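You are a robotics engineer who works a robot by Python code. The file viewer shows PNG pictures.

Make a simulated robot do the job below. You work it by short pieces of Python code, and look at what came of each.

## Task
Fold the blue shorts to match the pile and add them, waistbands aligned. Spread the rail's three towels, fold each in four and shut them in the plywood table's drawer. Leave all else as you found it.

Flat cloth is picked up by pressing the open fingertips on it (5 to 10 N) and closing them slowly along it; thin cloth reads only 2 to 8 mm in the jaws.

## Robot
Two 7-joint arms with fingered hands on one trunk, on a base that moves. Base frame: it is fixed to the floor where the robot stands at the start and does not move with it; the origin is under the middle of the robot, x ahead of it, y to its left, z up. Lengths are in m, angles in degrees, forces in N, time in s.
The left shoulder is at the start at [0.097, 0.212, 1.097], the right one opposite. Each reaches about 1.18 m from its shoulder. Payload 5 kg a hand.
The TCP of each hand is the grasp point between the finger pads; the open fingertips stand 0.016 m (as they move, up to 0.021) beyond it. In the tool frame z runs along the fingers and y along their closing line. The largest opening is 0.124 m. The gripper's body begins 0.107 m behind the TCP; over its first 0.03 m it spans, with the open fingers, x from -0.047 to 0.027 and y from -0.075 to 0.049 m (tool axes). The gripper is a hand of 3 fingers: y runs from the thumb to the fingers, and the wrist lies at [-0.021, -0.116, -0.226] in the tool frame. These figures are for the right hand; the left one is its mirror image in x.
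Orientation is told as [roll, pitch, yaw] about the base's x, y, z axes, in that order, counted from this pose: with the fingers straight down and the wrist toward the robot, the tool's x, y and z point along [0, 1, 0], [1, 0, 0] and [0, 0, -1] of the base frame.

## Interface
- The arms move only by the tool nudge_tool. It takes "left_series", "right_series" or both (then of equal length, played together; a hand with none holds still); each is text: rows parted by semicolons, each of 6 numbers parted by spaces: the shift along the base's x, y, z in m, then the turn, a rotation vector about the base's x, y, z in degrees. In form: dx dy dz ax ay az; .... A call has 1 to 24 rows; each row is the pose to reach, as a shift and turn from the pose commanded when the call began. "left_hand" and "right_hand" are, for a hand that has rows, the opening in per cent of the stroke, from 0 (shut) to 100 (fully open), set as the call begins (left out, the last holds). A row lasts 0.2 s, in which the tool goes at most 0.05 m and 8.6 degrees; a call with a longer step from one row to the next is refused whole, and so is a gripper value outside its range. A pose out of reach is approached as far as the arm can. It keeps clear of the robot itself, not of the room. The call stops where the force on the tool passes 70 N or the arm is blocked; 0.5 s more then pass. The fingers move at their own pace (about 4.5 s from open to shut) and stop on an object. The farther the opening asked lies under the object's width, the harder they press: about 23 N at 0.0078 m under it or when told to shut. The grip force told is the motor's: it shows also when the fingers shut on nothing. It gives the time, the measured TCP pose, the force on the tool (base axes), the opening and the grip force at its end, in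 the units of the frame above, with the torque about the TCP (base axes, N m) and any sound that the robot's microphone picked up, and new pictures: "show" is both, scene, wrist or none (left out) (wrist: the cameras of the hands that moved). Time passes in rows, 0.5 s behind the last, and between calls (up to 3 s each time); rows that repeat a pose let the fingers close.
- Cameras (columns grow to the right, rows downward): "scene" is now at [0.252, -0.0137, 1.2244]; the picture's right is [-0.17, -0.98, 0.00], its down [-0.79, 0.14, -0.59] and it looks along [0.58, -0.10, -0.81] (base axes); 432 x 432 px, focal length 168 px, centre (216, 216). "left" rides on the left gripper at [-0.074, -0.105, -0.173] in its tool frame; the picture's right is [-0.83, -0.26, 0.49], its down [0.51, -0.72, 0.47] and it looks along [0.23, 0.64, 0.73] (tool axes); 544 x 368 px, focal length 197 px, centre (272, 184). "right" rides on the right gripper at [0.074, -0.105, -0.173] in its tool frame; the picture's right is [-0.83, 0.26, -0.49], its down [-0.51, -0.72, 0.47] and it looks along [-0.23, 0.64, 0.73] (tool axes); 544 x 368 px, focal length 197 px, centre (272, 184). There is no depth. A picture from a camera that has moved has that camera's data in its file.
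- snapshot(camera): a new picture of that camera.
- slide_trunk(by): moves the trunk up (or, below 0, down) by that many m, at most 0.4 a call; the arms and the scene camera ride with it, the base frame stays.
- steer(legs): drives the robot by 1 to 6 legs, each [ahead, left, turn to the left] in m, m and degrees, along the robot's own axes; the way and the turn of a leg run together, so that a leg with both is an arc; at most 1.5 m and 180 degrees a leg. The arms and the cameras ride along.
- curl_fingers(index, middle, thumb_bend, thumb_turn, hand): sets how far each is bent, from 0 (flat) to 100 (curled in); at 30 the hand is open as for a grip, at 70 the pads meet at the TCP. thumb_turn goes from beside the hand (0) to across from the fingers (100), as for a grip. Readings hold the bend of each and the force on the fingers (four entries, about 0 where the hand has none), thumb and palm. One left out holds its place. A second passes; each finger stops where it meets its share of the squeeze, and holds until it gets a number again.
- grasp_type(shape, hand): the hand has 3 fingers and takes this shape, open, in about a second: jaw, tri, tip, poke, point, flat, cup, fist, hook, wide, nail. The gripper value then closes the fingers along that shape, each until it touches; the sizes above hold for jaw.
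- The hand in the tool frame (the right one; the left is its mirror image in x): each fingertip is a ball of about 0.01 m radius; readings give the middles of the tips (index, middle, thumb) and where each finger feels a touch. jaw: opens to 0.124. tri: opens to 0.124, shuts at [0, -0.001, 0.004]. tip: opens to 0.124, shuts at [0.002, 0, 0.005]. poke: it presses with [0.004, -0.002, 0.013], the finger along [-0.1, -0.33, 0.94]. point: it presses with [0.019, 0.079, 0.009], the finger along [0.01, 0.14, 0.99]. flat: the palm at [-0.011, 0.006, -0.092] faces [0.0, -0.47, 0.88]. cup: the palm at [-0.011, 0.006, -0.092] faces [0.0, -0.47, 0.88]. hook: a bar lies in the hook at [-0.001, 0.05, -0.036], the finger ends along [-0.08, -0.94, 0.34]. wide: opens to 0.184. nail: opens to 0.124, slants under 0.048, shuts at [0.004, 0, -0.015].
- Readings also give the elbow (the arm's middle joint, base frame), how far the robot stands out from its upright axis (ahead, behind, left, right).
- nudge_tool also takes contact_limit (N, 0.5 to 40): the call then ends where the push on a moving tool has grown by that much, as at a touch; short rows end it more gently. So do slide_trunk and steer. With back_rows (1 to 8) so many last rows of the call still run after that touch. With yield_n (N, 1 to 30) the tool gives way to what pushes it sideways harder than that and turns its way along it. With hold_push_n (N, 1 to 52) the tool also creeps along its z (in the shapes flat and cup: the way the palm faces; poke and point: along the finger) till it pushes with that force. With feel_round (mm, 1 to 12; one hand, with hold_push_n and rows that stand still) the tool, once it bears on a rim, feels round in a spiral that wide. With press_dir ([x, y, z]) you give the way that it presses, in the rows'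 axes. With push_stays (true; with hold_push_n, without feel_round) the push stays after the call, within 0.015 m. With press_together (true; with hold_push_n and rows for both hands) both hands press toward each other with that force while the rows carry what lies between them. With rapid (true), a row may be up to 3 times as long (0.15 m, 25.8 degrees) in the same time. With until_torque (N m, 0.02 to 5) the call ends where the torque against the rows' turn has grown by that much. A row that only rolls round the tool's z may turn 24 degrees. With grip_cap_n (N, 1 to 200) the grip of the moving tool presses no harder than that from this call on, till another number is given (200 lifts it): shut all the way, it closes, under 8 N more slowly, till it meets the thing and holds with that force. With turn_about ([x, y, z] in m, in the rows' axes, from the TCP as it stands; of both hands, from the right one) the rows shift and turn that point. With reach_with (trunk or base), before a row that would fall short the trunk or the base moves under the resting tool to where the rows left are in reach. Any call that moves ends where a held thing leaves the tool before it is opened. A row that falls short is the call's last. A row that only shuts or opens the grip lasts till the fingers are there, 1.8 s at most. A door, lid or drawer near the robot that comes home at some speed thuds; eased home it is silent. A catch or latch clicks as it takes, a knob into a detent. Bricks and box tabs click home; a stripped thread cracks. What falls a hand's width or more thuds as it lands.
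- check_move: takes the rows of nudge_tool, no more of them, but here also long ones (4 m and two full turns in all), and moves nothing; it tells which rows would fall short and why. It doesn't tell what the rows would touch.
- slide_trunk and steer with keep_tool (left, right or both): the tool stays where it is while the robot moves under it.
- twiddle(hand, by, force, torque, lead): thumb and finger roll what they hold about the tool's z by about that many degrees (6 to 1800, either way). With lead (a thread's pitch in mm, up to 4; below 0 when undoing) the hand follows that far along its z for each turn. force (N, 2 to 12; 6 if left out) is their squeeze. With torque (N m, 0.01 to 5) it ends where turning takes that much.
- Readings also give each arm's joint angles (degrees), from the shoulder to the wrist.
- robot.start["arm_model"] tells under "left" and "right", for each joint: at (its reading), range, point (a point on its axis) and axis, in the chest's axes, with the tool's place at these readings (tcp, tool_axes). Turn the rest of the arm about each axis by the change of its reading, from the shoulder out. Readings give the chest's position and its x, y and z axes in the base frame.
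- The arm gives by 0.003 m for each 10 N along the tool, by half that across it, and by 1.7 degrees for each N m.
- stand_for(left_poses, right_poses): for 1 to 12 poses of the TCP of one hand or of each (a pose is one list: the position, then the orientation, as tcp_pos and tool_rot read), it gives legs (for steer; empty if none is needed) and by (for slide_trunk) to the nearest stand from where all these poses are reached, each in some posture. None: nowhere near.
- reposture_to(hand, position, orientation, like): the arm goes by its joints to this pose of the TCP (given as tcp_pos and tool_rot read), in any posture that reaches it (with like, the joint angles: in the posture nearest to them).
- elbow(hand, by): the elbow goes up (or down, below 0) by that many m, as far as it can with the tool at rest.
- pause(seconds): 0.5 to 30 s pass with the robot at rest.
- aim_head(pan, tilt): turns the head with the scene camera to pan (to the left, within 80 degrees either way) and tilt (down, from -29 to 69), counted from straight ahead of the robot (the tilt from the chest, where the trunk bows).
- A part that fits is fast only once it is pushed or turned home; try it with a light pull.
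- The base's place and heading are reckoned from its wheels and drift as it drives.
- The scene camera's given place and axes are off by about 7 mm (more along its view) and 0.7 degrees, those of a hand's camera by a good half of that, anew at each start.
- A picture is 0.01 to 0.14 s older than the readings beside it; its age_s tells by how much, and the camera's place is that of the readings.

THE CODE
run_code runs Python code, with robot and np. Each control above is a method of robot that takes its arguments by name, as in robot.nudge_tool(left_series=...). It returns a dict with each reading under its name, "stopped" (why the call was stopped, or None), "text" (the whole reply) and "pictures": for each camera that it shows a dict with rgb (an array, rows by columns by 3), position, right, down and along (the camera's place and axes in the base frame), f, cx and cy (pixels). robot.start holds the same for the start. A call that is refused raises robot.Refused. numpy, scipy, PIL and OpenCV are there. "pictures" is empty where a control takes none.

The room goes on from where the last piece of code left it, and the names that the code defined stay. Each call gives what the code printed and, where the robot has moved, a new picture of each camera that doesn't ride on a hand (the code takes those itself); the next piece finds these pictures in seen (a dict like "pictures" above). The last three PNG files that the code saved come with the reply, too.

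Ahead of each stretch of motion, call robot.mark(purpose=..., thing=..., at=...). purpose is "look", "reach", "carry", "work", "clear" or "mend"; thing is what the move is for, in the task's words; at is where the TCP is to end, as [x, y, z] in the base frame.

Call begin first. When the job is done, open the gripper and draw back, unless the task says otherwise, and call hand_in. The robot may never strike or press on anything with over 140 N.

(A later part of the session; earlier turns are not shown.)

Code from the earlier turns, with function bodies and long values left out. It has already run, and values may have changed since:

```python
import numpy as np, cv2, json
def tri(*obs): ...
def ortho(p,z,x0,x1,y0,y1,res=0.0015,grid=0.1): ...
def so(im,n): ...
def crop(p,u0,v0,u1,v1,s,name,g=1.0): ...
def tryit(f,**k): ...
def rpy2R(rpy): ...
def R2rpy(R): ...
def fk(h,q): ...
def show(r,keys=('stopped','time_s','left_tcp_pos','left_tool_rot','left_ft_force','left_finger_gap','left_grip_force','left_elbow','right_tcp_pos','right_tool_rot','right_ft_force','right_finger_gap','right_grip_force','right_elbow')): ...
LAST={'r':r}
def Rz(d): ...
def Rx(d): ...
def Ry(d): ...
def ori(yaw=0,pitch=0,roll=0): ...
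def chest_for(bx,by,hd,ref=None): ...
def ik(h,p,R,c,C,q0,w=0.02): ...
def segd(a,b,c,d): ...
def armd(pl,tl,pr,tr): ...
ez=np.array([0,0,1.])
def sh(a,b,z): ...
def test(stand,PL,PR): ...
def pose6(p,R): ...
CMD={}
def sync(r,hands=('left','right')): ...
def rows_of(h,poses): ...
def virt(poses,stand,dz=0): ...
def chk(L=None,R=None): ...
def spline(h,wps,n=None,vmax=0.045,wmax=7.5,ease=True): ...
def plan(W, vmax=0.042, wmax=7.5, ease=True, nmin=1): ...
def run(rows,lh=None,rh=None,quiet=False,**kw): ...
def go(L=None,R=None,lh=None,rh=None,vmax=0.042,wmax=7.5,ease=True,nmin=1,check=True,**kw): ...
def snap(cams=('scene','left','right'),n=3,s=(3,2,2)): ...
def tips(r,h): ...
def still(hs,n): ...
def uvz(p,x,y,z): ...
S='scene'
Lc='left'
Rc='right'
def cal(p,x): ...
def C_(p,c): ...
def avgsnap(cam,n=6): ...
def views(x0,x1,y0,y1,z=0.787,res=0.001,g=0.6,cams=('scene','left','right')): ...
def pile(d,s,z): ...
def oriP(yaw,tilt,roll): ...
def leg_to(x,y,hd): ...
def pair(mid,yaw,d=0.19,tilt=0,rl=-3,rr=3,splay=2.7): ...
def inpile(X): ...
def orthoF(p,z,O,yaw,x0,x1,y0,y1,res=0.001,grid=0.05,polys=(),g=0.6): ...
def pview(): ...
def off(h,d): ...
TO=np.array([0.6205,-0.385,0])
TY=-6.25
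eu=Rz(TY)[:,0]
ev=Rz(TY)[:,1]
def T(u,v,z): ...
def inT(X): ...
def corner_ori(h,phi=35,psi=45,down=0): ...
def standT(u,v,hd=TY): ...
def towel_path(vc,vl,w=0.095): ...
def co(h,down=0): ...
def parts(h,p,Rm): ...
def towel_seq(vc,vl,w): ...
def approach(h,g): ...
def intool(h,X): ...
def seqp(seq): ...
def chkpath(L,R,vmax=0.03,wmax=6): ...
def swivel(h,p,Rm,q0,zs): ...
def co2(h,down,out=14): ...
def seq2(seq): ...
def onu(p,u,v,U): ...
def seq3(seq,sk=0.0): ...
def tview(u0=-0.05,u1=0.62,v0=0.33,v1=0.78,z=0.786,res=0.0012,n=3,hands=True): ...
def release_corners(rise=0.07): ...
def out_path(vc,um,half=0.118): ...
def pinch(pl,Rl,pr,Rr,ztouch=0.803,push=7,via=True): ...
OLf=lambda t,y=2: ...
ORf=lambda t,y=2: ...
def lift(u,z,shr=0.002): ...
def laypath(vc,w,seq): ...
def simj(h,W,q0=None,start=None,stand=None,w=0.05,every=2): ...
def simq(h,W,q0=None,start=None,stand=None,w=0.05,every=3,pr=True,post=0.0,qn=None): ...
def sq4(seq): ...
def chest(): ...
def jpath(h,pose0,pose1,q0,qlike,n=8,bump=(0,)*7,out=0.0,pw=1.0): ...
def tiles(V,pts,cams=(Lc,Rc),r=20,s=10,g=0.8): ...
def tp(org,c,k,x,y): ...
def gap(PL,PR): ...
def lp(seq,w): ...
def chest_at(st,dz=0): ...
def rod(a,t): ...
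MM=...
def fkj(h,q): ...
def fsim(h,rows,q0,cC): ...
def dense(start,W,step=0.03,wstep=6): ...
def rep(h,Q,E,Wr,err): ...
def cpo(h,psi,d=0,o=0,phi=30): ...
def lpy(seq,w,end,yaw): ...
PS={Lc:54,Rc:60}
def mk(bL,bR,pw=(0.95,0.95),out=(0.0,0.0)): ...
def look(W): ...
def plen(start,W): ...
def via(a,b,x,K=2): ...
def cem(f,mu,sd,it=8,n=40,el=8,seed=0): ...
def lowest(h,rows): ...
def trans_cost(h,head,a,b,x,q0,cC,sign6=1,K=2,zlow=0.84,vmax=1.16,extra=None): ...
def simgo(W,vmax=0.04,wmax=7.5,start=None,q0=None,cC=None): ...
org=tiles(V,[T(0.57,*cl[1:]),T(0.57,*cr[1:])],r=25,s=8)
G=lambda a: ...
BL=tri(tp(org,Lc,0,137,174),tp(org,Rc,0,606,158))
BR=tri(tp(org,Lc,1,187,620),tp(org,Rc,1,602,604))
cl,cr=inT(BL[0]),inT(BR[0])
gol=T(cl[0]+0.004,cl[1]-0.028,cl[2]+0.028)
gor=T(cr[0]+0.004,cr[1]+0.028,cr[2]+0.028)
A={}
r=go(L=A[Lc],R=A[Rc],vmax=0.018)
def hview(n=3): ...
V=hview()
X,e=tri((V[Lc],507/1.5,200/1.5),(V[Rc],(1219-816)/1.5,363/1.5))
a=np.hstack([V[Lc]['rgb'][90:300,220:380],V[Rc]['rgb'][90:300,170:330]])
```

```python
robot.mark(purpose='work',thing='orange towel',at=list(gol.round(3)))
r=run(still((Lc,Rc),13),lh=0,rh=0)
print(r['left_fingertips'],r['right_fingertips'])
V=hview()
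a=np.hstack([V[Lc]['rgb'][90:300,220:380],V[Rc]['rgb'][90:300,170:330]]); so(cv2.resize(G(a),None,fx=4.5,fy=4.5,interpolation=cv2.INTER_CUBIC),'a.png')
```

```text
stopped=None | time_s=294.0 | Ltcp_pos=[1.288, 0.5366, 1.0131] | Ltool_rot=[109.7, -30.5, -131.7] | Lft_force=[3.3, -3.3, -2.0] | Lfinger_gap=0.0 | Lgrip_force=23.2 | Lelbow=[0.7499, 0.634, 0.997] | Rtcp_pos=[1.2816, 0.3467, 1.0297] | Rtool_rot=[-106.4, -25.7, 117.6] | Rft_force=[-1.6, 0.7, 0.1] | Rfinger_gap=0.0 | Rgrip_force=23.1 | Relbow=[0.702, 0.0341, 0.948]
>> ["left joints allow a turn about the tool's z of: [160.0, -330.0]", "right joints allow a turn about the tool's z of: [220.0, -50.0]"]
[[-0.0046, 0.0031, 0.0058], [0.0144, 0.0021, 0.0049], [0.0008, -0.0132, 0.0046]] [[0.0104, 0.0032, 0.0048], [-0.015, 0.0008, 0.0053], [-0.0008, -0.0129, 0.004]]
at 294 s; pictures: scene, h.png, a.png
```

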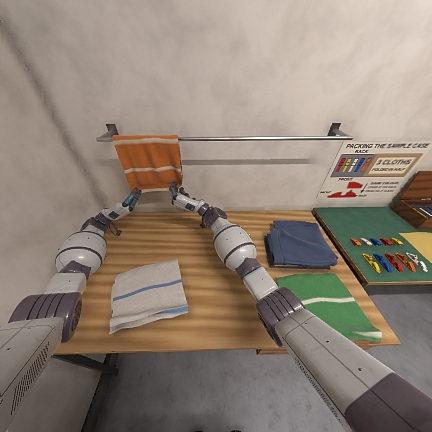

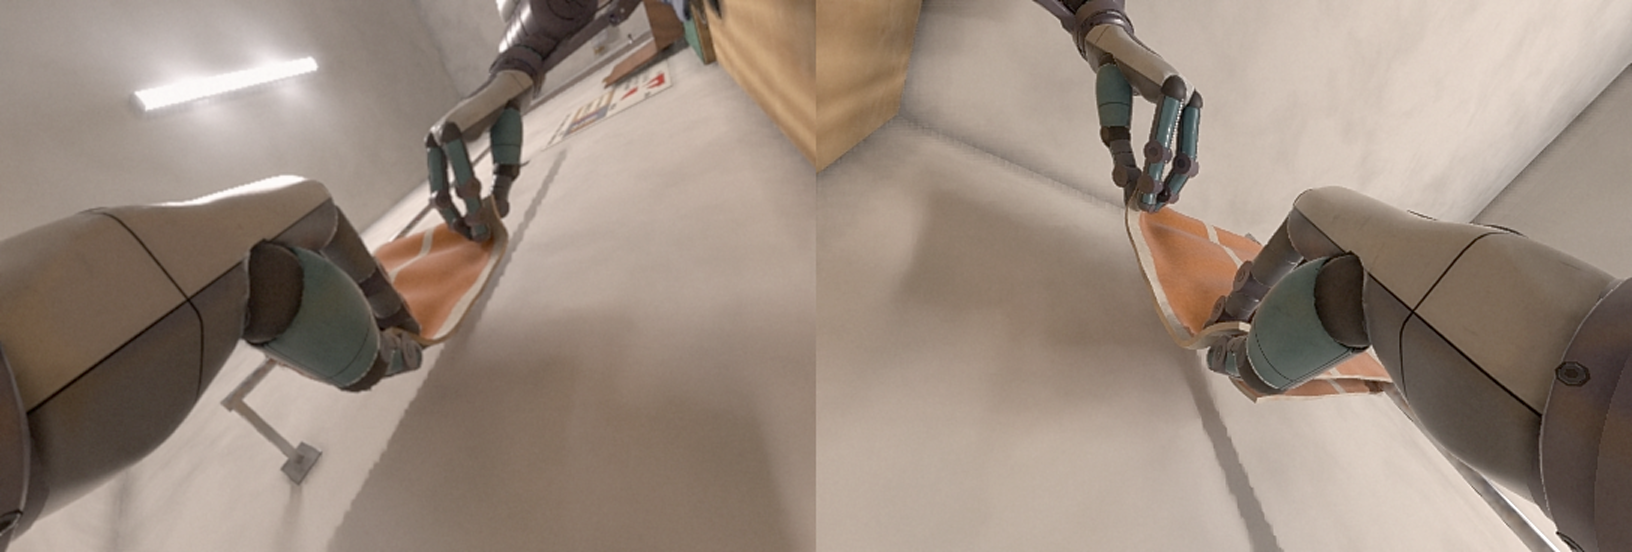

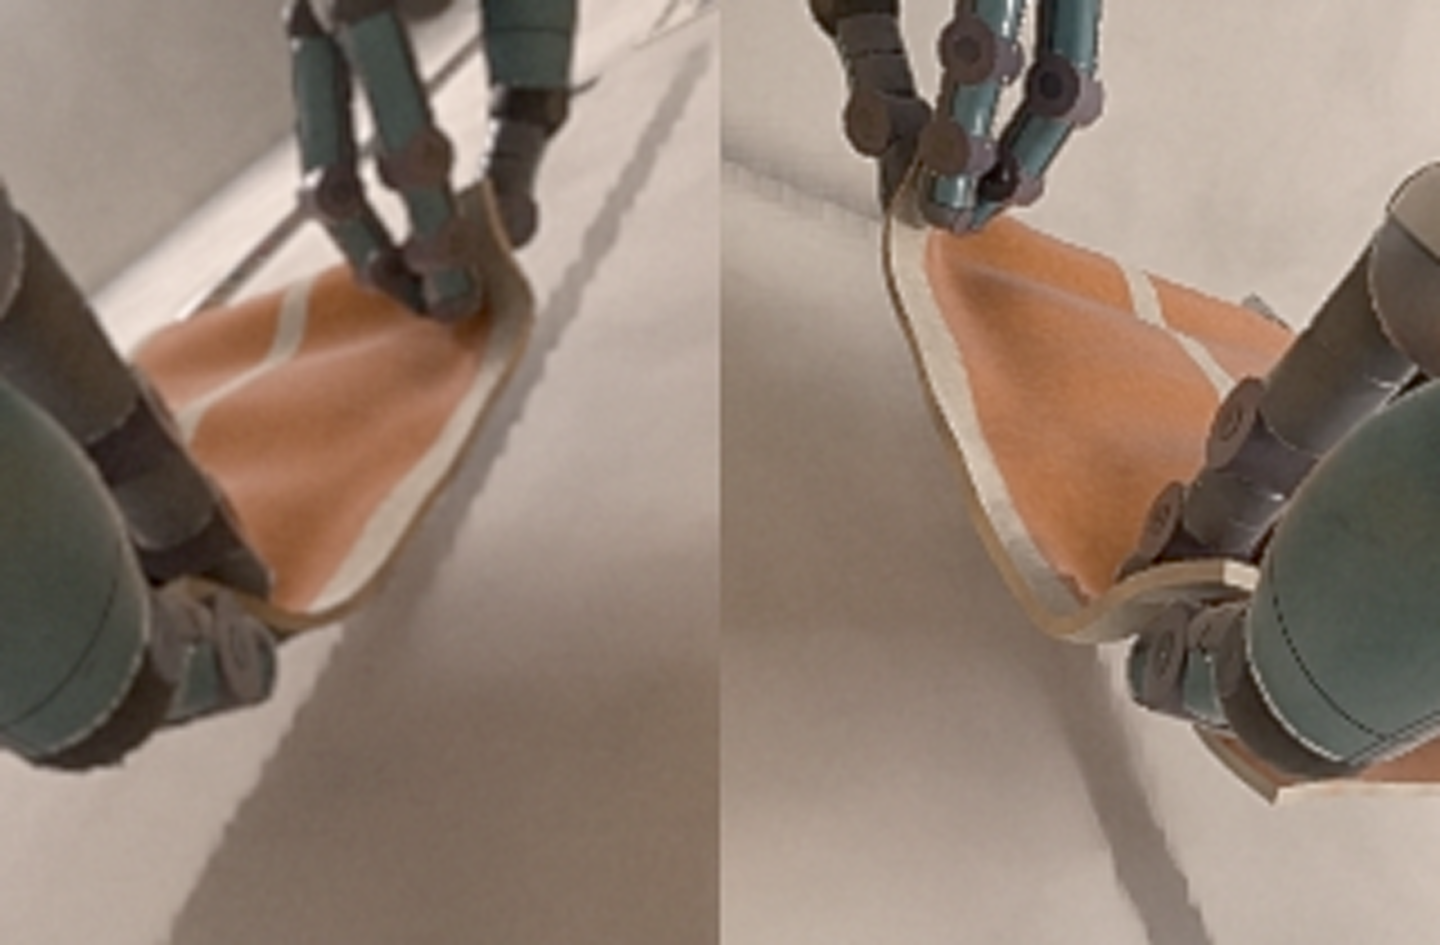

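```python
stL=(-0.49,0.50); x,y,hd=LAST['r']['robot x, y, heading']; b0=inT([x,y,0]); D=T(*stL,0)-T(b0[0],b0[1],0); cL=chest_at(standT(*stL))
print(inT(CMD[Lc][0]+D),inT(CMD[Rc][0]+D))
vO=0.548; wO=0.095
UP=[(0.42,0.78,1.12),(0.42,0.765,1.24),(0.42,0.74,1.37),(0.41,0.71,1.52),(0.385,0.68,1.70)]
LAY=[(0.44,vO+0.03,1.50,60),(0.51,vO,1.31,64),(0.512,vO,1.262,64),(0.46,vO,1.228,66),(0.38,vO,1.162,68),(0.26,vO,1.04,70),(0.15,vO,0.925,72),(0.05,vO,0.822,76)]
def upP(h,x,shift=np.zeros(3)):
    sg=1 if h==Lc else -1; x=np.reshape(x,(5,2)); p0=PS[h]
    return [(T(u,v+sg*wO,z)+shift,cpo(h,p0+(63-p0)*(k+1)/5,d,o)) for k,((u,v,z),(d,o)) in enumerate(zip(UP,x))]
def layP(h): sg=1 if h==Lc else -1; return [(T(u,v+sg*wO,z),co2(h,d)) for u,v,z,d in LAY]
def tail(h):
    sg=1 if h==Lc else -1; p,Rm=layP(h)[-1]
    return [(p+sg*0.06*ev+0.015*ez,Rz(sg*5)@Rm),(T(0.16,0.535+sg*0.165,0.865),ori(TY-sg*22,18,-sg*5)),(T(0.247,0.535+sg*0.118,0.855),ori(TY-sg*4,0,-sg*2))]
x0=np.array([[12,8],[30,18],[48,25],[58,24],[56,16]],float).ravel()
XU={}
for h in (Lc,Rc):
    st=(CMD[h][0]+D,CMD[h][1]); q0=np.array(LAST['r'][h+'_joint angles']); m=MM[h]
    def f(x):
        rows=dense(st,upP(h,x)+layP(h)+tail(h),0.05,8); Q,E,Wr,err=fsim(h,rows,q0,cL)
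        lim=min((Q-m['lo']).min(),(m['hi']-Q).min()); s_=np.abs(np.diff(np.vstack([q0,Q]),axis=0))
        return s_.sum()/900+max(0,s_.max()-14)/10+max(0,12-lim)/5+100*max(0,err-0.001)+20*max(0,E[:,1].max()-1.14)+(2 if Q[-1,5]>0 else 0)+np.sum((x-x0)**2)/2500+max(0,np.abs(Q[:,[4,6]]).max()-110)/40
    res=cem(f,x0,np.ones(10)*9,it=6,n=30,el=6); XU[h]=res[1]; print(h,round(res[0],2),res[1].round(0))
    Q,E,Wr,err=fsim(h,dense(st,upP(h,res[1])+layP(h)+tail(h),0.03,6),q0,cL); print(rep(h,Q,E,Wr,err)); print(Q[::6].round(0))
print([float(gap(a,b)) for a,b in zip(upP(Lc,XU[Lc]),upP(Rc,XU[Rc]))])
```

```text
[0.4071 0.8841 1.0126] [0.4217 0.6941 1.029 ]
left 2.73 [15. 11. 23. 25. 31. 22. 50. 18. 48. 12.]
l elb v[0.93,1.16] zmin 0.97 | wrist v<=1.06 z>=0.94 | lim 15 step 13 err 0.0004 end [ 120.   39. -132.  105.   39.  -42.   95.]
[[  56.   27.   -2.   51.  -35.   76.   10.]
 [  52.   39.  -11.   86.  -45.   28.   41.]
 [  85.   61.  -52.   94.  -47.    5.   77.]
 [ 137.   60. -100.   87.  -45.   15.  112.]
 [ 145.   51.  -96.   73.  -40.   33.  114.]
 [ 144.   48.  -99.   74.  -41.   29.  119.]
 [ 135.   45. -103.   78.  -42.   19.  122.]
 [ 119.   41.  -96.   73.  -40.   16.  112.]
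 [ 119.   50. -105.   91.  -41.    4.  116.]
 [ 117.   58. -114.  109.  -44.   -9.  114.]
 [ 104.   64. -115.  119.  -53.  -19.  113.]
 [  89.   66. -117.  122.  -68.  -28.  117.]
 [  92.   70. -118.  124.  -47.  -29.  111.]
 [ 115.   52. -129.  115.   13.  -38.   98.]]
right 1.24 [ 9. 14. 32. 25. 50. 24. 55. 24. 54. 19.]
r elb v[-0.05,0.31] zmin 0.90 | wrist v<=0.56 z>=0.94 | lim 18 step 10 err 0.0004 end [ 46.  18. -28. 104.  14. -84.  29.]
[[ 57.  -1. -29.  66. -38.  36. -10.]
 [ 71.  13. -52.  90. -27. -20.  13.]
 [ 93.  17. -56.  93.  13. -45.  12.]
 [107.  17. -53.  87.  35. -53.   6.]
 [120.  16. -49.  77.  52. -56.  -5.]
 [114.  21. -46.  78.  62. -53. -14.]
 [102.  27. -45.  80.  70. -46. -24.]
 [ 91.  27. -46.  74.  75. -38. -36.]
 [ 80.  35. -46.  93.  65. -36. -21.]
 [ 63.  42. -43. 110.  50. -33.  -8.]
 [ 43.  44. -39. 120.  36. -28.  -3.]
 [ 22.  45. -37. 124.  25. -20.  -2.]
 [ 17.  42. -25. 126.  24. -31.   6.]
 [ 36.  27. -25. 116.  20. -69.  23.]]
[0.11, 0.09, 0.101, 0.108, 0.115]
at 294 s; pictures: none, as the robot has not moved
```

```python
UP=[(0.41,0.765,1.12),(0.40,0.73,1.24),(0.40,0.69,1.37),(0.39,0.655,1.52),(0.38,0.62,1.68)]
X0={Lc:np.array([[10,20],[28,36],[46,42],[56,36],[56,24]],float).ravel(),Rc:np.array([[10,3],[28,8],[46,10],[56,12],[56,13]],float).ravel()}
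for h in (Lc,Rc):
    st=(CMD[h][0]+D,CMD[h][1]); q0=np.array(LAST['r'][h+'_joint angles']); m=MM[h]; x0=X0[h]
    def f(x):
        rows=dense(st,upP(h,x)+layP(h)+tail(h),0.05,8); Q,E,Wr,err=fsim(h,rows,q0,cL)
        lim=min((Q-m['lo']).min(),(m['hi']-Q).min()); s_=np.abs(np.diff(np.vstack([q0,Q]),axis=0))
        return s_.sum()/900+max(0,s_.max()-14)/10+max(0,12-lim)/5+100*max(0,err-0.001)+20*max(0,E[:,1].max()-1.15)+(2 if Q[-1,5]>0 else 0)+np.sum((x-x0)**2)/1500+max(0,np.abs(Q[:,[4,6]]).max()-100)/40
    res=cem(f,x0,np.ones(10)*7,it=6,n=30,el=6); XU[h]=res[1]; print(h,round(f(x0),2),round(res[0],2),res[1].round(0))
    Q,E,Wr,err=fsim(h,dense(st,upP(h,res[1])+layP(h)+tail(h),0.03,6),q0,cL); print(rep(h,Q,E,Wr,err)); print(Q[::5].round(0)[:9])
print([float(gap(a,b)) for a,b in zip(upP(Lc,XU[Lc]),upP(Rc,XU[Rc]))])
```

```text
left 3.06 1.83 [ 4. 34. 27. 41. 52. 44. 58. 38. 60. 31.]
l elb v[0.90,1.12] zmin 0.91 | wrist v<=1.05 z>=0.92 | lim 20 step 12 err 0.0003 end [ 47.  27. -29. 105.  21. -80.  30.]
[[ 54.  26.  -1.  52. -34.  75.   5.]
 [ 43.  22.   2.  86. -43.  30.   6.]
 [ 64.  54. -39. 106. -24. -23.  34.]
 [ 95.  55. -56. 106.  25. -45.  23.]
 [110.  51. -57.  99.  48. -49.  10.]
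 [122.  44. -55.  86.  66. -55.  -5.]
 [118.  41. -53.  80.  79. -51. -19.]
 [107.  40. -50.  78.  90. -44. -37.]
 [ 98.  36. -52.  74.  92. -38. -43.]]
right 5.33 1.73 [ 7.  2. 27.  5. 45.  4. 52. 13. 35.  7.]
r elb v[-0.12,0.30] zmin 0.95 | wrist v<=0.49 z>=0.94 | lim 12 step 10 err 0.0000 end [ 76.  40. -73. 104.  32. -69.  63.]
[[  58.    1.  -30.   64.  -38.   39.   -9.]
 [  67.   16.  -46.   85.  -38.   10.   22.]
 [ 101.   32.  -78.   94.  -12.  -11.   45.]
 [ 132.   34. -101.   93.   16.  -10.   55.]
 [ 153.   30. -118.   89.   32.   -6.   59.]
 [ 158.   31. -116.   81.   27.    5.   54.]
 [ 158.   29. -128.   82.   34.    6.   64.]
 [ 147.   30. -128.   79.   35.    6.   63.]
 [ 132.   32. -119.   74.   32.    7.   56.]]
[0.102, 0.089, 0.106, 0.11, 0.121]
at 294 s; pictures: none, as the robot has not moved
```

```python
XU[Lc]=np.array([[6,30],[27,41],[50,43],[58,37],[59,28]],float).ravel()
for xr in ([9,14,32,24,50,24,55,23,55,18],[9,12,32,20,50,20,56,20,56,16]):
    h=Rc; st=(CMD[h][0]+D,CMD[h][1]); q0=np.array(LAST['r'][h+'_joint angles'])
    Q,E,Wr,err=fsim(h,dense(st,upP(h,xr)+layP(h)+tail(h),0.03,6),q0,cL); print(rep(h,Q,E,Wr,err),np.abs(Q[:,5]).min().round(0))
    print([float(gap(a,b)) for a,b in zip(upP(Lc,XU[Lc]),upP(Rc,xr))])
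XU[Rc]=np.array([9,14,32,23,50,23,55,22,55,18],float)
h=Lc; st=(CMD[h][0]+D,CMD[h][1]); q0=np.array(LAST['r'][h+'_joint angles'])
Q,E,Wr,err=fsim(h,dense(st,upP(h,XU[h])+layP(h)+tail(h),0.03,6),q0,cL); print(rep(h,Q,E,Wr,err),np.abs(Q[:,5]).min().round(0)); print(E[:14].round(2).tolist())
print(leg_to(*standT(*stL)))
```

```text
r elb v[-0.06,0.31] zmin 0.91 | wrist v<=0.52 z>=0.94 | lim 18 step 10 err 0.0004 end [ 48.  21. -31. 104.  15. -83.  32.] 2.0
[0.092, 0.077, 0.093, 0.103, 0.109]
r elb v[-0.08,0.31] zmin 0.94 | wrist v<=0.51 z>=0.94 | lim 18 step 10 err 0.0004 end [ 52.  26. -39. 104.  20. -81.  39.] 1.0
[0.095, 0.079, 0.094, 0.105, 0.111]
l elb v[0.91,1.12] zmin 0.92 | wrist v<=1.05 z>=0.93 | lim 20 step 12 err 0.0003 end [ 48.  28. -31. 105.  22. -80.  32.] 3.0
[[-0.17, 0.92, 0.97], [-0.19, 0.92, 0.95], [-0.21, 0.92, 0.94], [-0.22, 0.92, 0.93], [-0.23, 0.91, 0.92], [-0.24, 0.91, 0.92], [-0.24, 0.94, 0.93], [-0.24, 0.98, 0.96], [-0.24, 1.03, 1.0], [-0.23, 1.07, 1.07], [-0.22, 1.09, 1.12], [-0.2, 1.1, 1.15], [-0.19, 1.1, 1.19], [-0.18, 1.1, 1.21]]
[-0.1561, -0.106, 0.05]
at 294 s; pictures: none, as the robot has not moved
```

```python
robot.mark(purpose='carry',thing='orange towel',at=list(upP(Lc,XU[Lc])[-1][0].round(3)))
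r=robot.steer(legs=[leg_to(*standT(*stL))]); sync(r); show(r); x,y,hd=r['robot x, y, heading']; print(inT([x,y,0]),hd)
WU={h:upP(h,XU[h]) for h in (Lc,Rc)}
q=simgo(WU,0.033,6)
if not r['stopped'] and q[Lc][5]<0 and q[Rc][5]<0:
    r=go(L=WU[Lc],R=WU[Rc],vmax=0.033,wmax=6)
    print(r['left_joint angles'],r['right_joint angles'],r['stands out'])
V=snap(n=1,s=(2,2,2))
```

```text
stopped=None | time_s=296.3 | Ltcp_pos=[1.1215, 0.4473, 1.012] | Ltool_rot=[109.6, -30.6, -131.8] | Lft_force=[3.1, -3.3, -2.3] | Lfinger_gap=0.0 | Lgrip_force=22.7 | Lelbow=[0.5831, 0.546, 0.9969] | Rtcp_pos=[1.1143, 0.2579, 1.0287] | Rtool_rot=[-106.1, -25.7, 117.4] | Rft_force=[-0.9, 0.0, -0.3] | Rfinger_gap=0.0 | Rgrip_force=23.0 | Relbow=[0.5329, -0.055, 0.9481]
[-0.4923  0.4984  0.    ] -6.3
l elb v[0.91,1.11] zmin 0.92 | wrist v<=1.06 z>=0.92 | lim 36 step 16 err 0.0003 end [128.  42. -58.  78.  78. -54. -15.] elb [-0.09  1.01  1.44] low 0.860
r elb v[0.11,0.32] zmin 0.93 | wrist v<=0.52 z>=0.95 | lim 22 step 13 err 0.0003 end [125.  24. -54.  77.  67. -52. -11.] elb [-0.01  0.12  1.44] low 0.885
stopped=None | time_s=302.6 | Ltcp_pos=[1.0753, 0.2837, 1.6808] | Ltool_rot=[36.6, -39.1, -62.6] | Lft_force=[1.3, -2.4, -1.8] | Lfinger_gap=0.0 | Lgrip_force=22.7 | Lelbow=[0.6631, 0.6089, 1.4179] | Rtcp_pos=[1.0546, 0.0942, 1.6804] | Rtool_rot=[-41.6, -39.6, 63.2] | Rft_force=[-0.3, 0.4, -0.5] | Rfinger_gap=0.0 | Rgrip_force=23.0 | Relbow=[0.6329, -0.252, 1.427]
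>> ["left joints allow a turn about the tool's z of: [90.0, -200.0]", "right joints allow a turn about the tool's z of: [180.0, -90.0]"]
[123.4, 38.8, -48.7, 77.6, 72.9, -58.7, -16.2] [122.7, 22.4, -49.6, 76.7, 64.8, -54.4, -11.8] [0.9, 0.26, 0.58, 0.46]
at 304 s; pictures: scene, s.png, l.png, r.png
```

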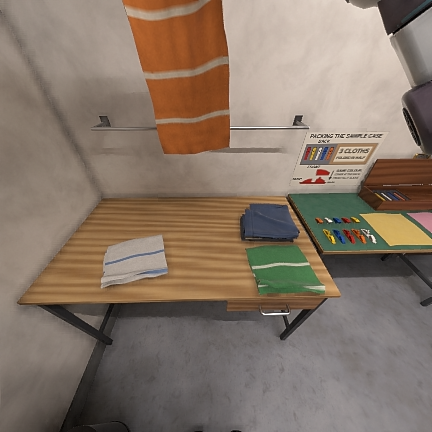

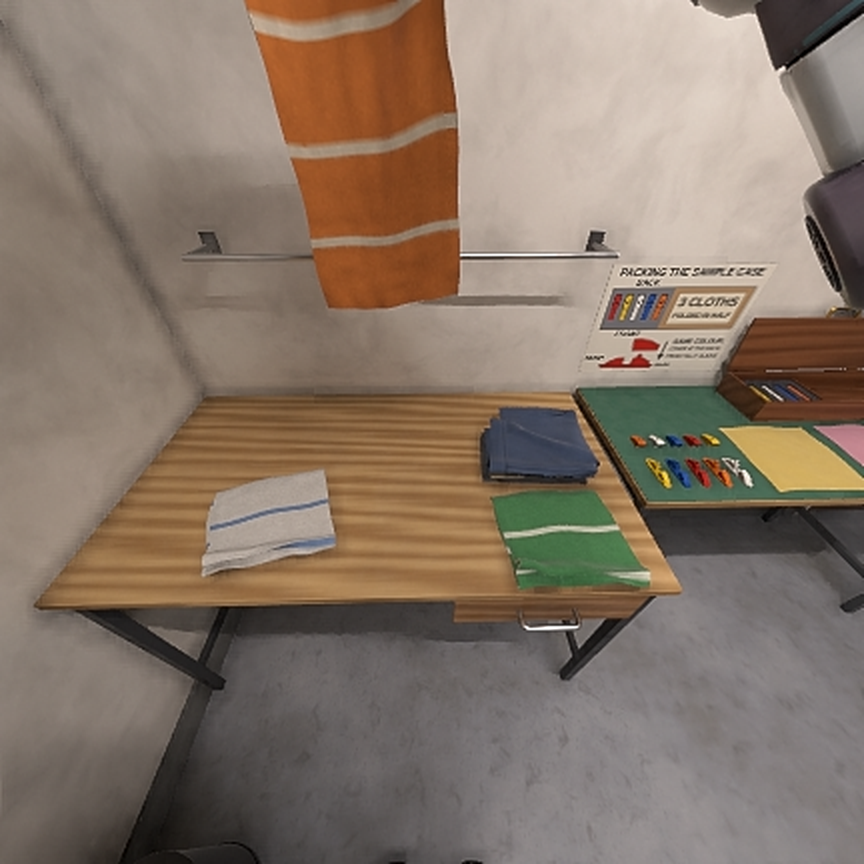

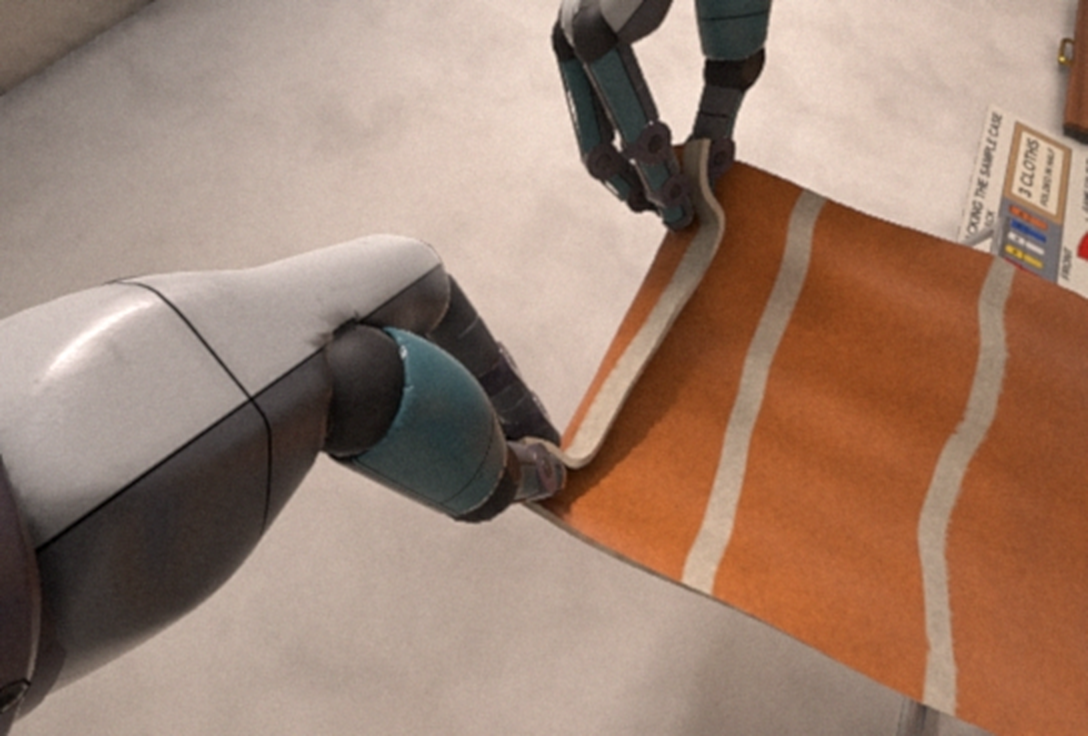

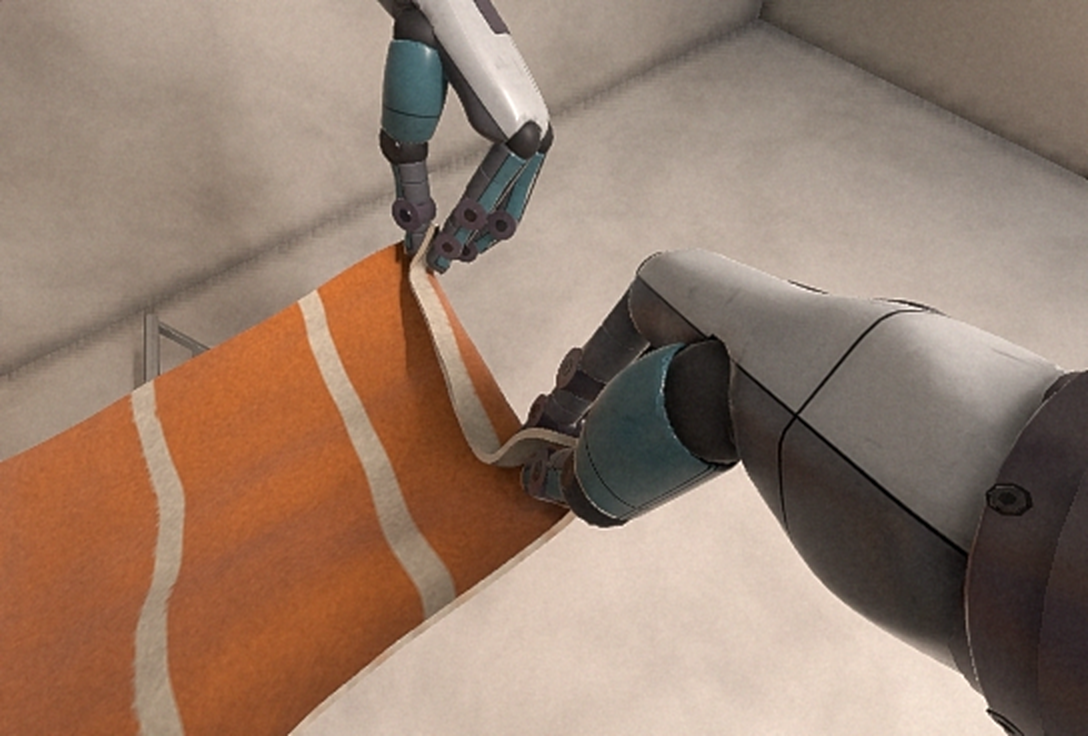

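```python
for px in ((328,308),(395,308),(459,295),(311,243),(457,225),(290,152),(456,120)):
    print(px,onu(V[S],px[0]/2,px[1]/2,0.385).round(3))
for a,b in (((697,590),(310,295)),((815,196),(440,608)),((940,708),(145,386))):
    X,e=tri((V[Lc],a[0]/2,a[1]/2),(V[Rc],b[0]/2,b[1]/2)); print(inT(X).round(3),e)
X,e=tri((V[Lc],940/2,708/2),(V[S],290/2,152/2)); print(inT(X).round(3),e)
X,e=tri((V[Lc],1003/2,260/2),(V[S],456/2,120/2)); print(inT(X).round(3),e)
V={S:avgsnap(S,8)}
so(orthoF(V[S],0.786,TO,TY,-0.08,0.72,-0.05,1.32,0.001,g=0.8),'o.png')
```

```text
(328, 308) [0.385 0.706 1.205]
(395, 308) [0.385 0.571 1.205]
(459, 295) [0.385 0.443 1.23 ]
(311, 243) [0.385 0.712 1.322]
(457, 225) [0.385 0.453 1.349]
(290, 152) [0.385 0.714 1.447]
(456, 120) [0.385 0.461 1.483]
[0.389 0.733 1.571] [0.0016, 0.0016]
[0.363 0.482 1.602] [0.0, 0.0]
[0.386 0.721 1.44 ] [0.0019, 0.0019]
[0.381 0.717 1.445] [0.0043, 0.0043]
[0.356 0.463 1.482] [0.0005, 0.0005]
at 304 s; pictures: o.png
```

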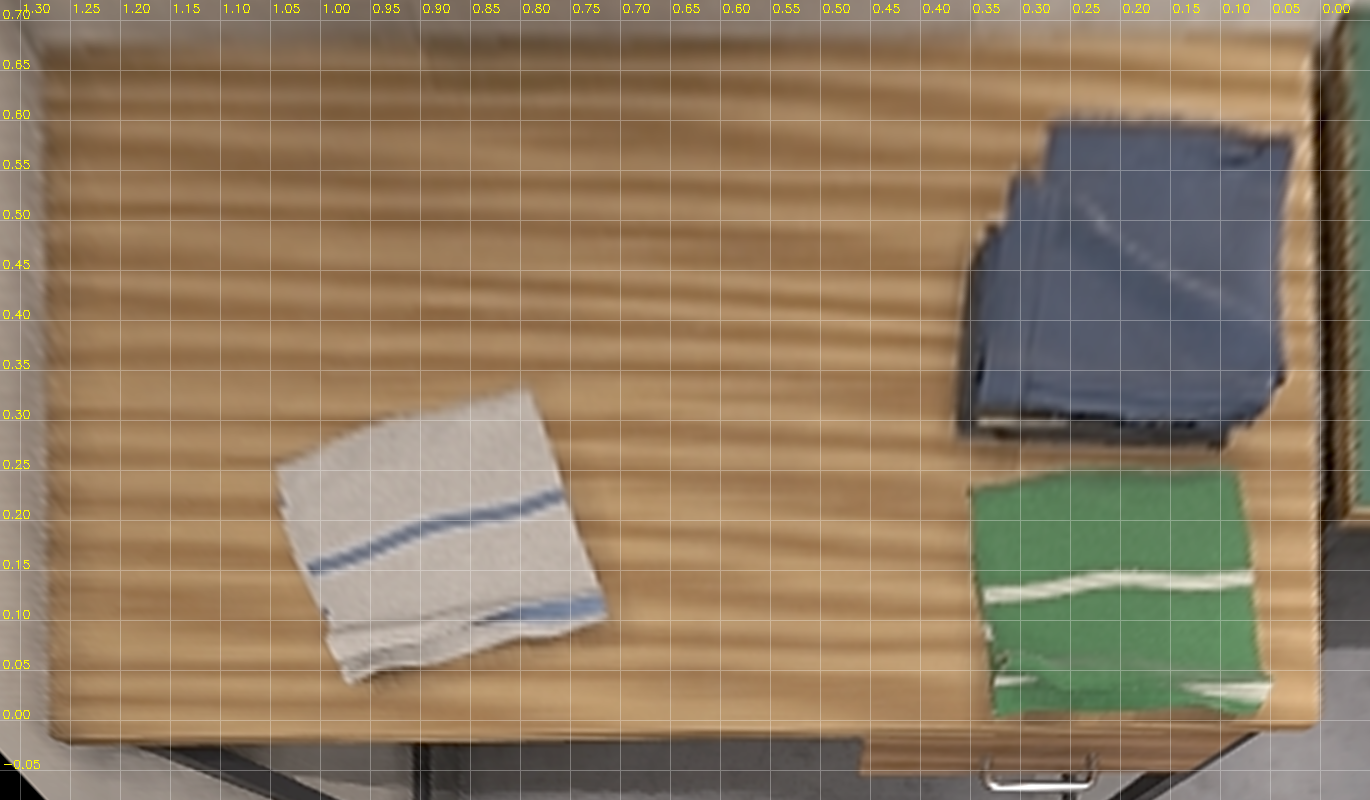

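```python
vO=0.553
layS=[(0.44,vO+0.025,1.50,60,wO,0),(0.505,vO,1.315,64,wO,0),(0.508,vO,1.266,64,wO,0),(0.456,vO,1.232,66,wO,15),(0.376,vO,1.165,68,wO,25),(0.256,vO,1.042,70,wO,35),(0.146,vO,0.926,72,wO,55),(0.044,vO,0.822,76,wO,88)]
LL,RR=seq3(layS,0.022)
q=simgo({Lc:LL,Rc:RR},0.032,6)
robot.mark(purpose='work',thing='orange towel',at=list(LL[-1][0].round(3)))
r=go(L=LL,R=RR,vmax=0.032,wmax=6)
print(r['left_joint angles'],r['right_joint angles'],r['stands out'])
V=tview(-0.05,0.62,0.28,0.78)
```

```text
l elb v[0.96,1.11] zmin 1.03 | wrist v<=0.83 z>=0.94 | lim 21 step 7 err 0.0002 end [ 16.  58. -34. 123.  36.  -7.  -6.] elb [-0.43  1.11  1.03] low 0.788
r elb v[-0.03,0.13] zmin 0.95 | wrist v<=0.37 z>=0.94 | lim 22 step 6 err 0.0002 end [ 23.  45. -39. 122.  22. -18.   1.] elb [-0.39 -0.03  0.95] low 0.787
stopped=None | time_s=312.7 | Ltcp_pos=[0.7342, 0.2542, 0.8232] | Ltool_rot=[15.5, -35.4, -63.6] | Lft_force=[2.2, -1.8, -1.2] | Lfinger_gap=0.0 | Lgrip_force=23.0 | Lelbow=[0.312, 0.7609, 1.0299] | Rtcp_pos=[0.7349, 0.0626, 0.822] | Rtool_rot=[-15.5, -35.4, 51.2] | Rft_force=[-0.5, 0.1, -0.4] | Rfinger_gap=0.0 | Rgrip_force=23.4 | Relbow=[0.2231, -0.369, 0.9489]
>> ["left joints allow a turn about the tool's z of: [10.0, -60.0]", "right joints allow a turn about the tool's z of: [50.0, -80.0]"]
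[15.9, 57.4, -33.1, 122.9, 35.5, -7.7, -6.5] [22.6, 44.2, -38.4, 122.2, 22.9, -18.9, -0.8] [0.59, 0.26, 0.7, 0.62]
at 313 s; pictures: scene, o.png, h.png
```

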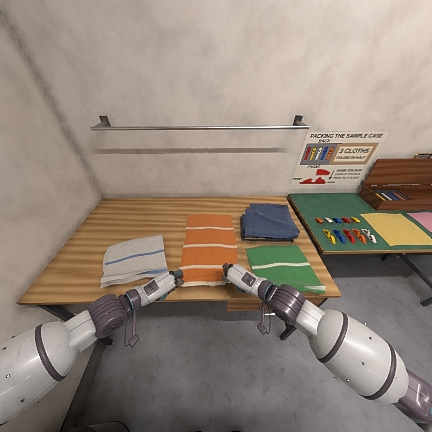

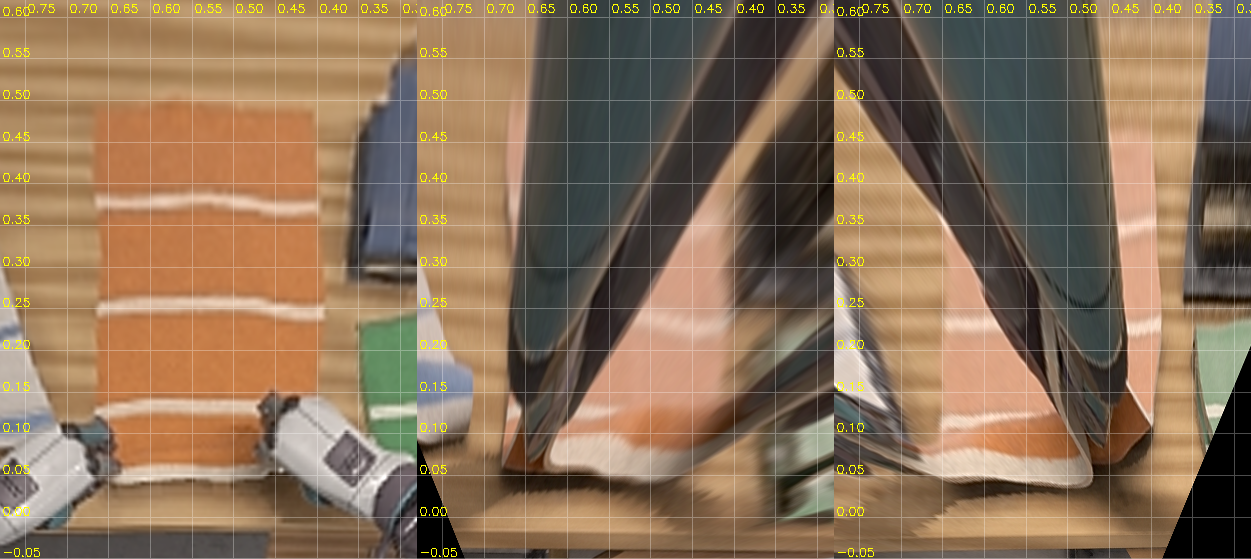

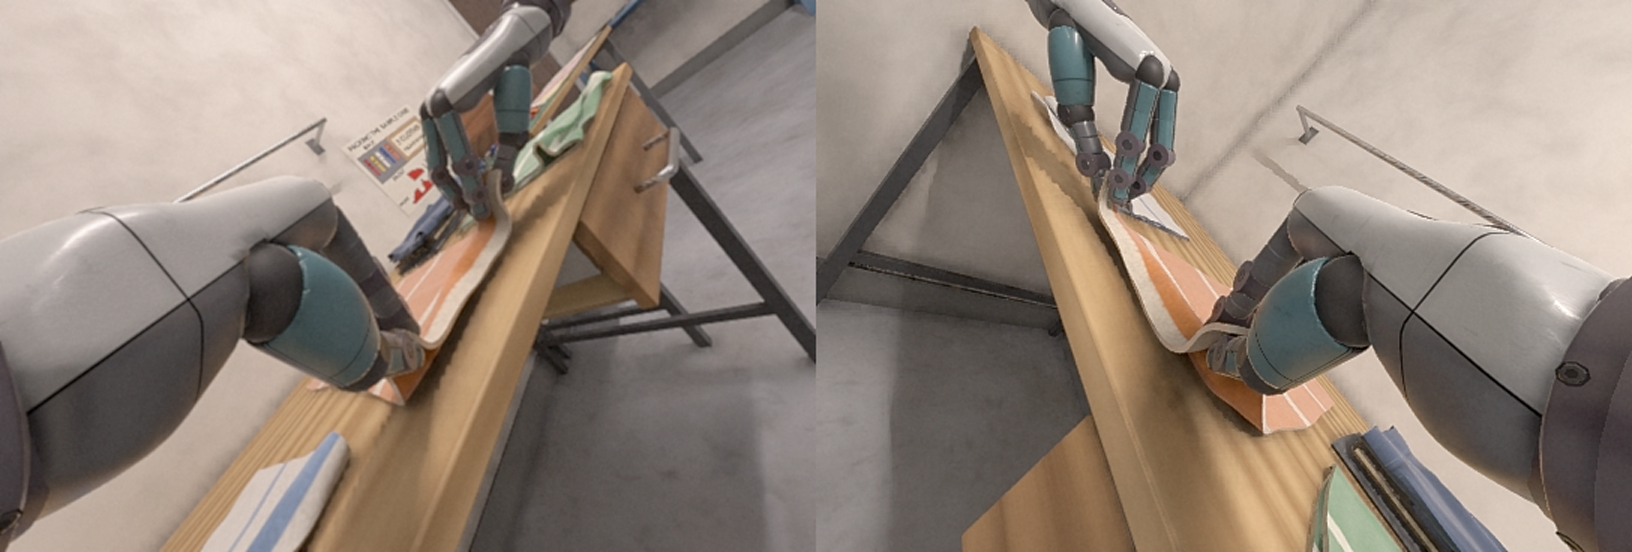

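```python
Wo=out_path(0.531,0.247)
for h in Wo: Wo[h][1]=(Wo[h][1][0]+0.012*ez-0.008*eu,Wo[h][1][1]); Wo[h][2]=(Wo[h][2][0]+0.008*ez,Wo[h][2][1])
q=simgo(Wo,0.03)
if q[Lc][5]<0 and q[Rc][5]<0:
    robot.mark(purpose='clear',thing='orange towel',at=list(Wo[Lc][1][0].round(3)))
    r=run(still((Lc,Rc),2),lh=30,rh=30)
    robot.mark(purpose='reach',thing='orange towel',at=list(Wo[Lc][-1][0].round(3)))
    r=go(L=Wo[Lc],R=Wo[Rc],lh=38,rh=38,vmax=0.03)
    print(r['left_joint angles'],r['right_joint angles'],r['stands out'])
    V=tview(-0.05,0.62,0.28,0.78)
```

```text
l elb v[0.91,1.14] zmin 0.92 | wrist v<=0.88 z>=0.94 | lim 18 step 11 err 0.0000 end [ 45.  26. -27. 108.  20. -82.  30.] elb [-0.23  0.91  0.92] low 0.788
r elb v[-0.07,0.13] zmin 0.91 | wrist v<=0.38 z>=0.94 | lim 16 step 9 err 0.0000 end [ 47.  21. -31. 107.  15. -84.  32.] elb [-0.21  0.13  0.91] low 0.787
stopped=None | time_s=314.0 | Ltcp_pos=[0.7342, 0.2544, 0.8235] | Ltool_rot=[15.5, -35.3, -63.6] | Lft_force=[2.2, -1.6, -1.0] | Lfinger_gap=0.0372 | Lgrip_force=0.1 | Lelbow=[0.312, 0.7611, 1.031] | Rtcp_pos=[0.7348, 0.0626, 0.8223] | Rtool_rot=[-15.5, -35.3, 51.2] | Rft_force=[-0.3, -0.4, -0.2] | Rfinger_gap=0.0372 | Rgrip_force=0.0 | Relbow=[0.2231, -0.369, 0.9489]
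>> ["left joints allow a turn about the tool's z of: [10.0, -60.0]", "right joints allow a turn about the tool's z of: [50.0, -80.0]"]
stopped=None | time_s=317.5 | Ltcp_pos=[0.9213, 0.2345, 0.8562] | Ltool_rot=[-2.0, 0.0, -10.4] | Lft_force=[-0.2, -0.2, -0.1] | Lfinger_gap=0.046 | Lgrip_force=0.1 | Lelbow=[0.4911, 0.5441, 0.9229] | Rtcp_pos=[0.8954, -0.0005, 0.8558] | Rtool_rot=[2.2, 0.0, -2.3] | Rft_force=[-0.3, -0.2, 0.3] | Rfinger_gap=0.046 | Rgrip_force=0.0 | Relbow=[0.423, -0.2319, 0.9149]
>> ["left joints allow a turn about the tool's z of: [210.0, -90.0]", "right joints allow a turn about the tool's z of: [90.0, -220.0]"]
[44.8, 26.1, -27.7, 107.5, 19.9, -81.6, 29.6] [46.4, 21.7, -31.3, 106.6, 15.8, -83.6, 32.7] [0.8, 0.26, 0.5, 0.46]
at 318 s; pictures: scene, o.png, h.png
```

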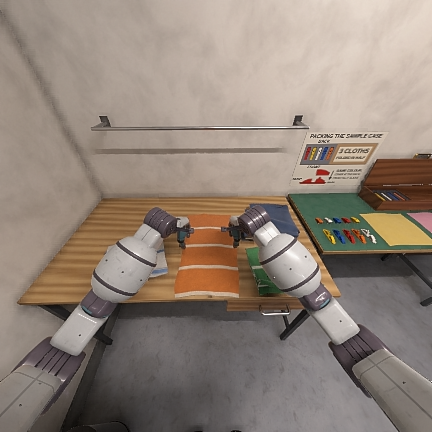

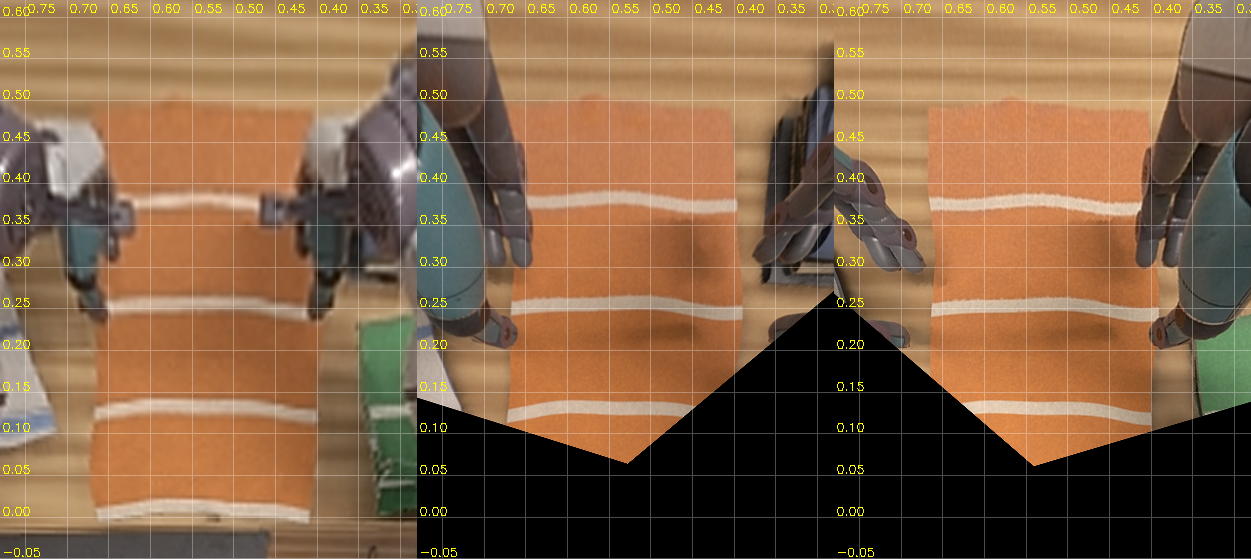

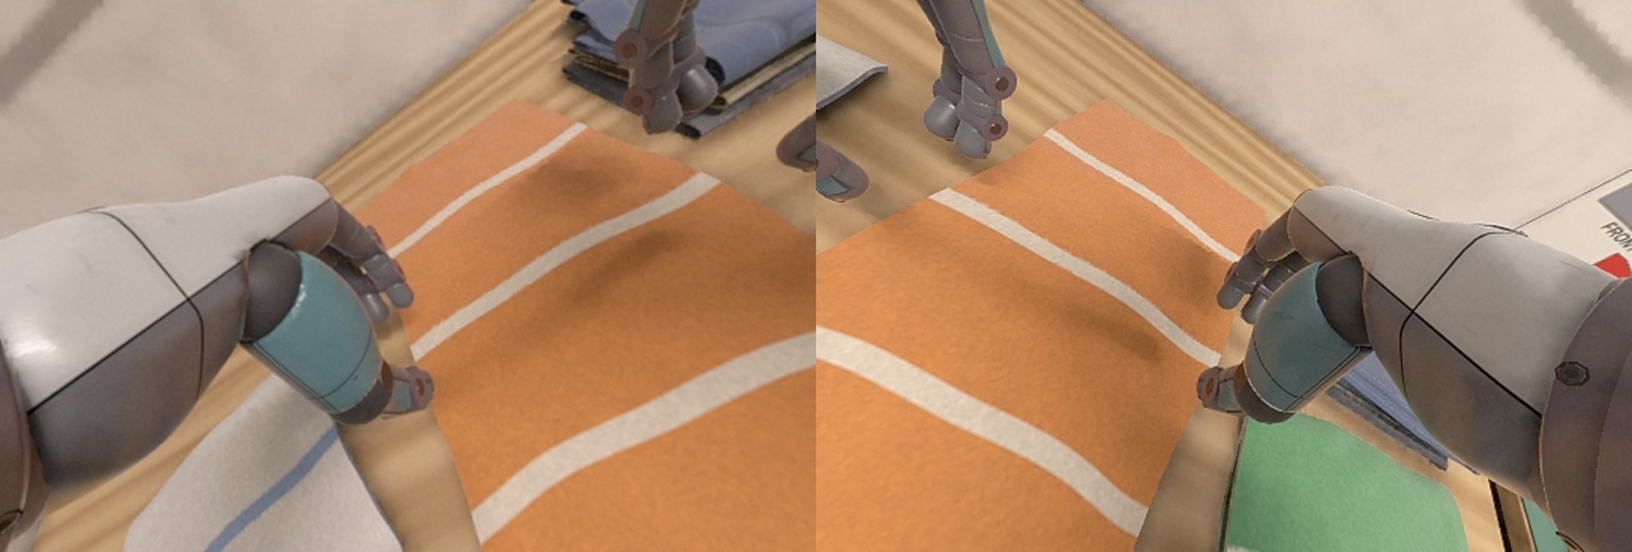

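```python
pl,pr=T(0.247,0.637,0),T(0.241,0.420,0)
robot.mark(purpose='work',thing='orange towel',at=list(T(0.247,0.637,0.803).round(3)))
r=pinch(pl,Rz(1.5)@OLf(0),pr,Rz(0)@ORf(0))
V=tview(-0.05,0.62,0.28,0.78)
```

```text
stopped=None | time_s=319.1 | Ltcp_pos=[0.9353, 0.2204, 0.8043] | Ltool_rot=[-2.0, -0.3, -6.9] | Lft_force=[0.2, -0.4, 0.5] | Lfinger_gap=0.046 | Lgrip_force=0.1 | Lelbow=[0.4818, 0.521, 0.908] | Rtcp_pos=[0.9057, 0.0049, 0.8013] | Rtool_rot=[2.2, 0.2, -4.0] | Rft_force=[0.2, -0.4, 0.1] | Rfinger_gap=0.046 | Rgrip_force=0.0 | Relbow=[0.414, -0.2199, 0.905]
>> ["left joints allow a turn about the tool's z of: [210.0, -80.0]", "right joints allow a turn about the tool's z of: [80.0, -210.0]"]
stopped=None | time_s=320.5 | Ltcp_pos=[0.935, 0.2203, 0.8022] | Ltool_rot=[-1.9, -0.4, -6.9] | Lft_force=[1.1, -0.4, 8.1] | Lfinger_gap=0.0476 | Lgrip_force=0.1 | Lelbow=[0.4821, 0.52, 0.9079] | Rtcp_pos=[0.9052, 0.0048, 0.7975] | Rtool_rot=[2.1, -0.2, -4.0] | Rft_force=[1.2, -0.9, 7.7] | Rfinger_gap=0.046 | Rgrip_force=0.0 | Relbow=[0.412, -0.2199, 0.9041]
>> ["left joints allow a turn about the tool's z of: [210.0, -80.0]", "right joints allow a turn about the tool's z of: [80.0, -210.0]"]
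stopped=None | time_s=324.2 | Ltcp_pos=[0.934, 0.2201, 0.8034] | Ltool_rot=[-2.1, 0.0, -6.9] | Lft_force=[-1.8, -2.0, 7.0] | Lfinger_gap=0.0 | Lgrip_force=23.1 | Lelbow=[0.4829, 0.5201, 0.9079] | Rtcp_pos=[0.9051, 0.0066, 0.7985] | Rtool_rot=[2.3, -0.2, -4.4] | Rft_force=[0.8, 2.0, 6.9] | Rfinger_gap=0.0 | Rgrip_force=23.0 | Relbow=[0.4118, -0.218, 0.9031]
>> ["left joints allow a turn about the tool's z of: [210.0, -80.0]", "right joints allow a turn about the tool's z of: [80.0, -210.0]"]
[[-0.0044, 0.0065, 0.005], [0.0165, 0.0062, 0.0039], [0.0012, -0.015, 0.004]] [[0.0067, 0.0059, 0.005], [-0.0157, 0.0051, 0.005], [-0.0008, -0.0161, 0.0032]]
at 324 s; pictures: scene, o.png, h.png
```

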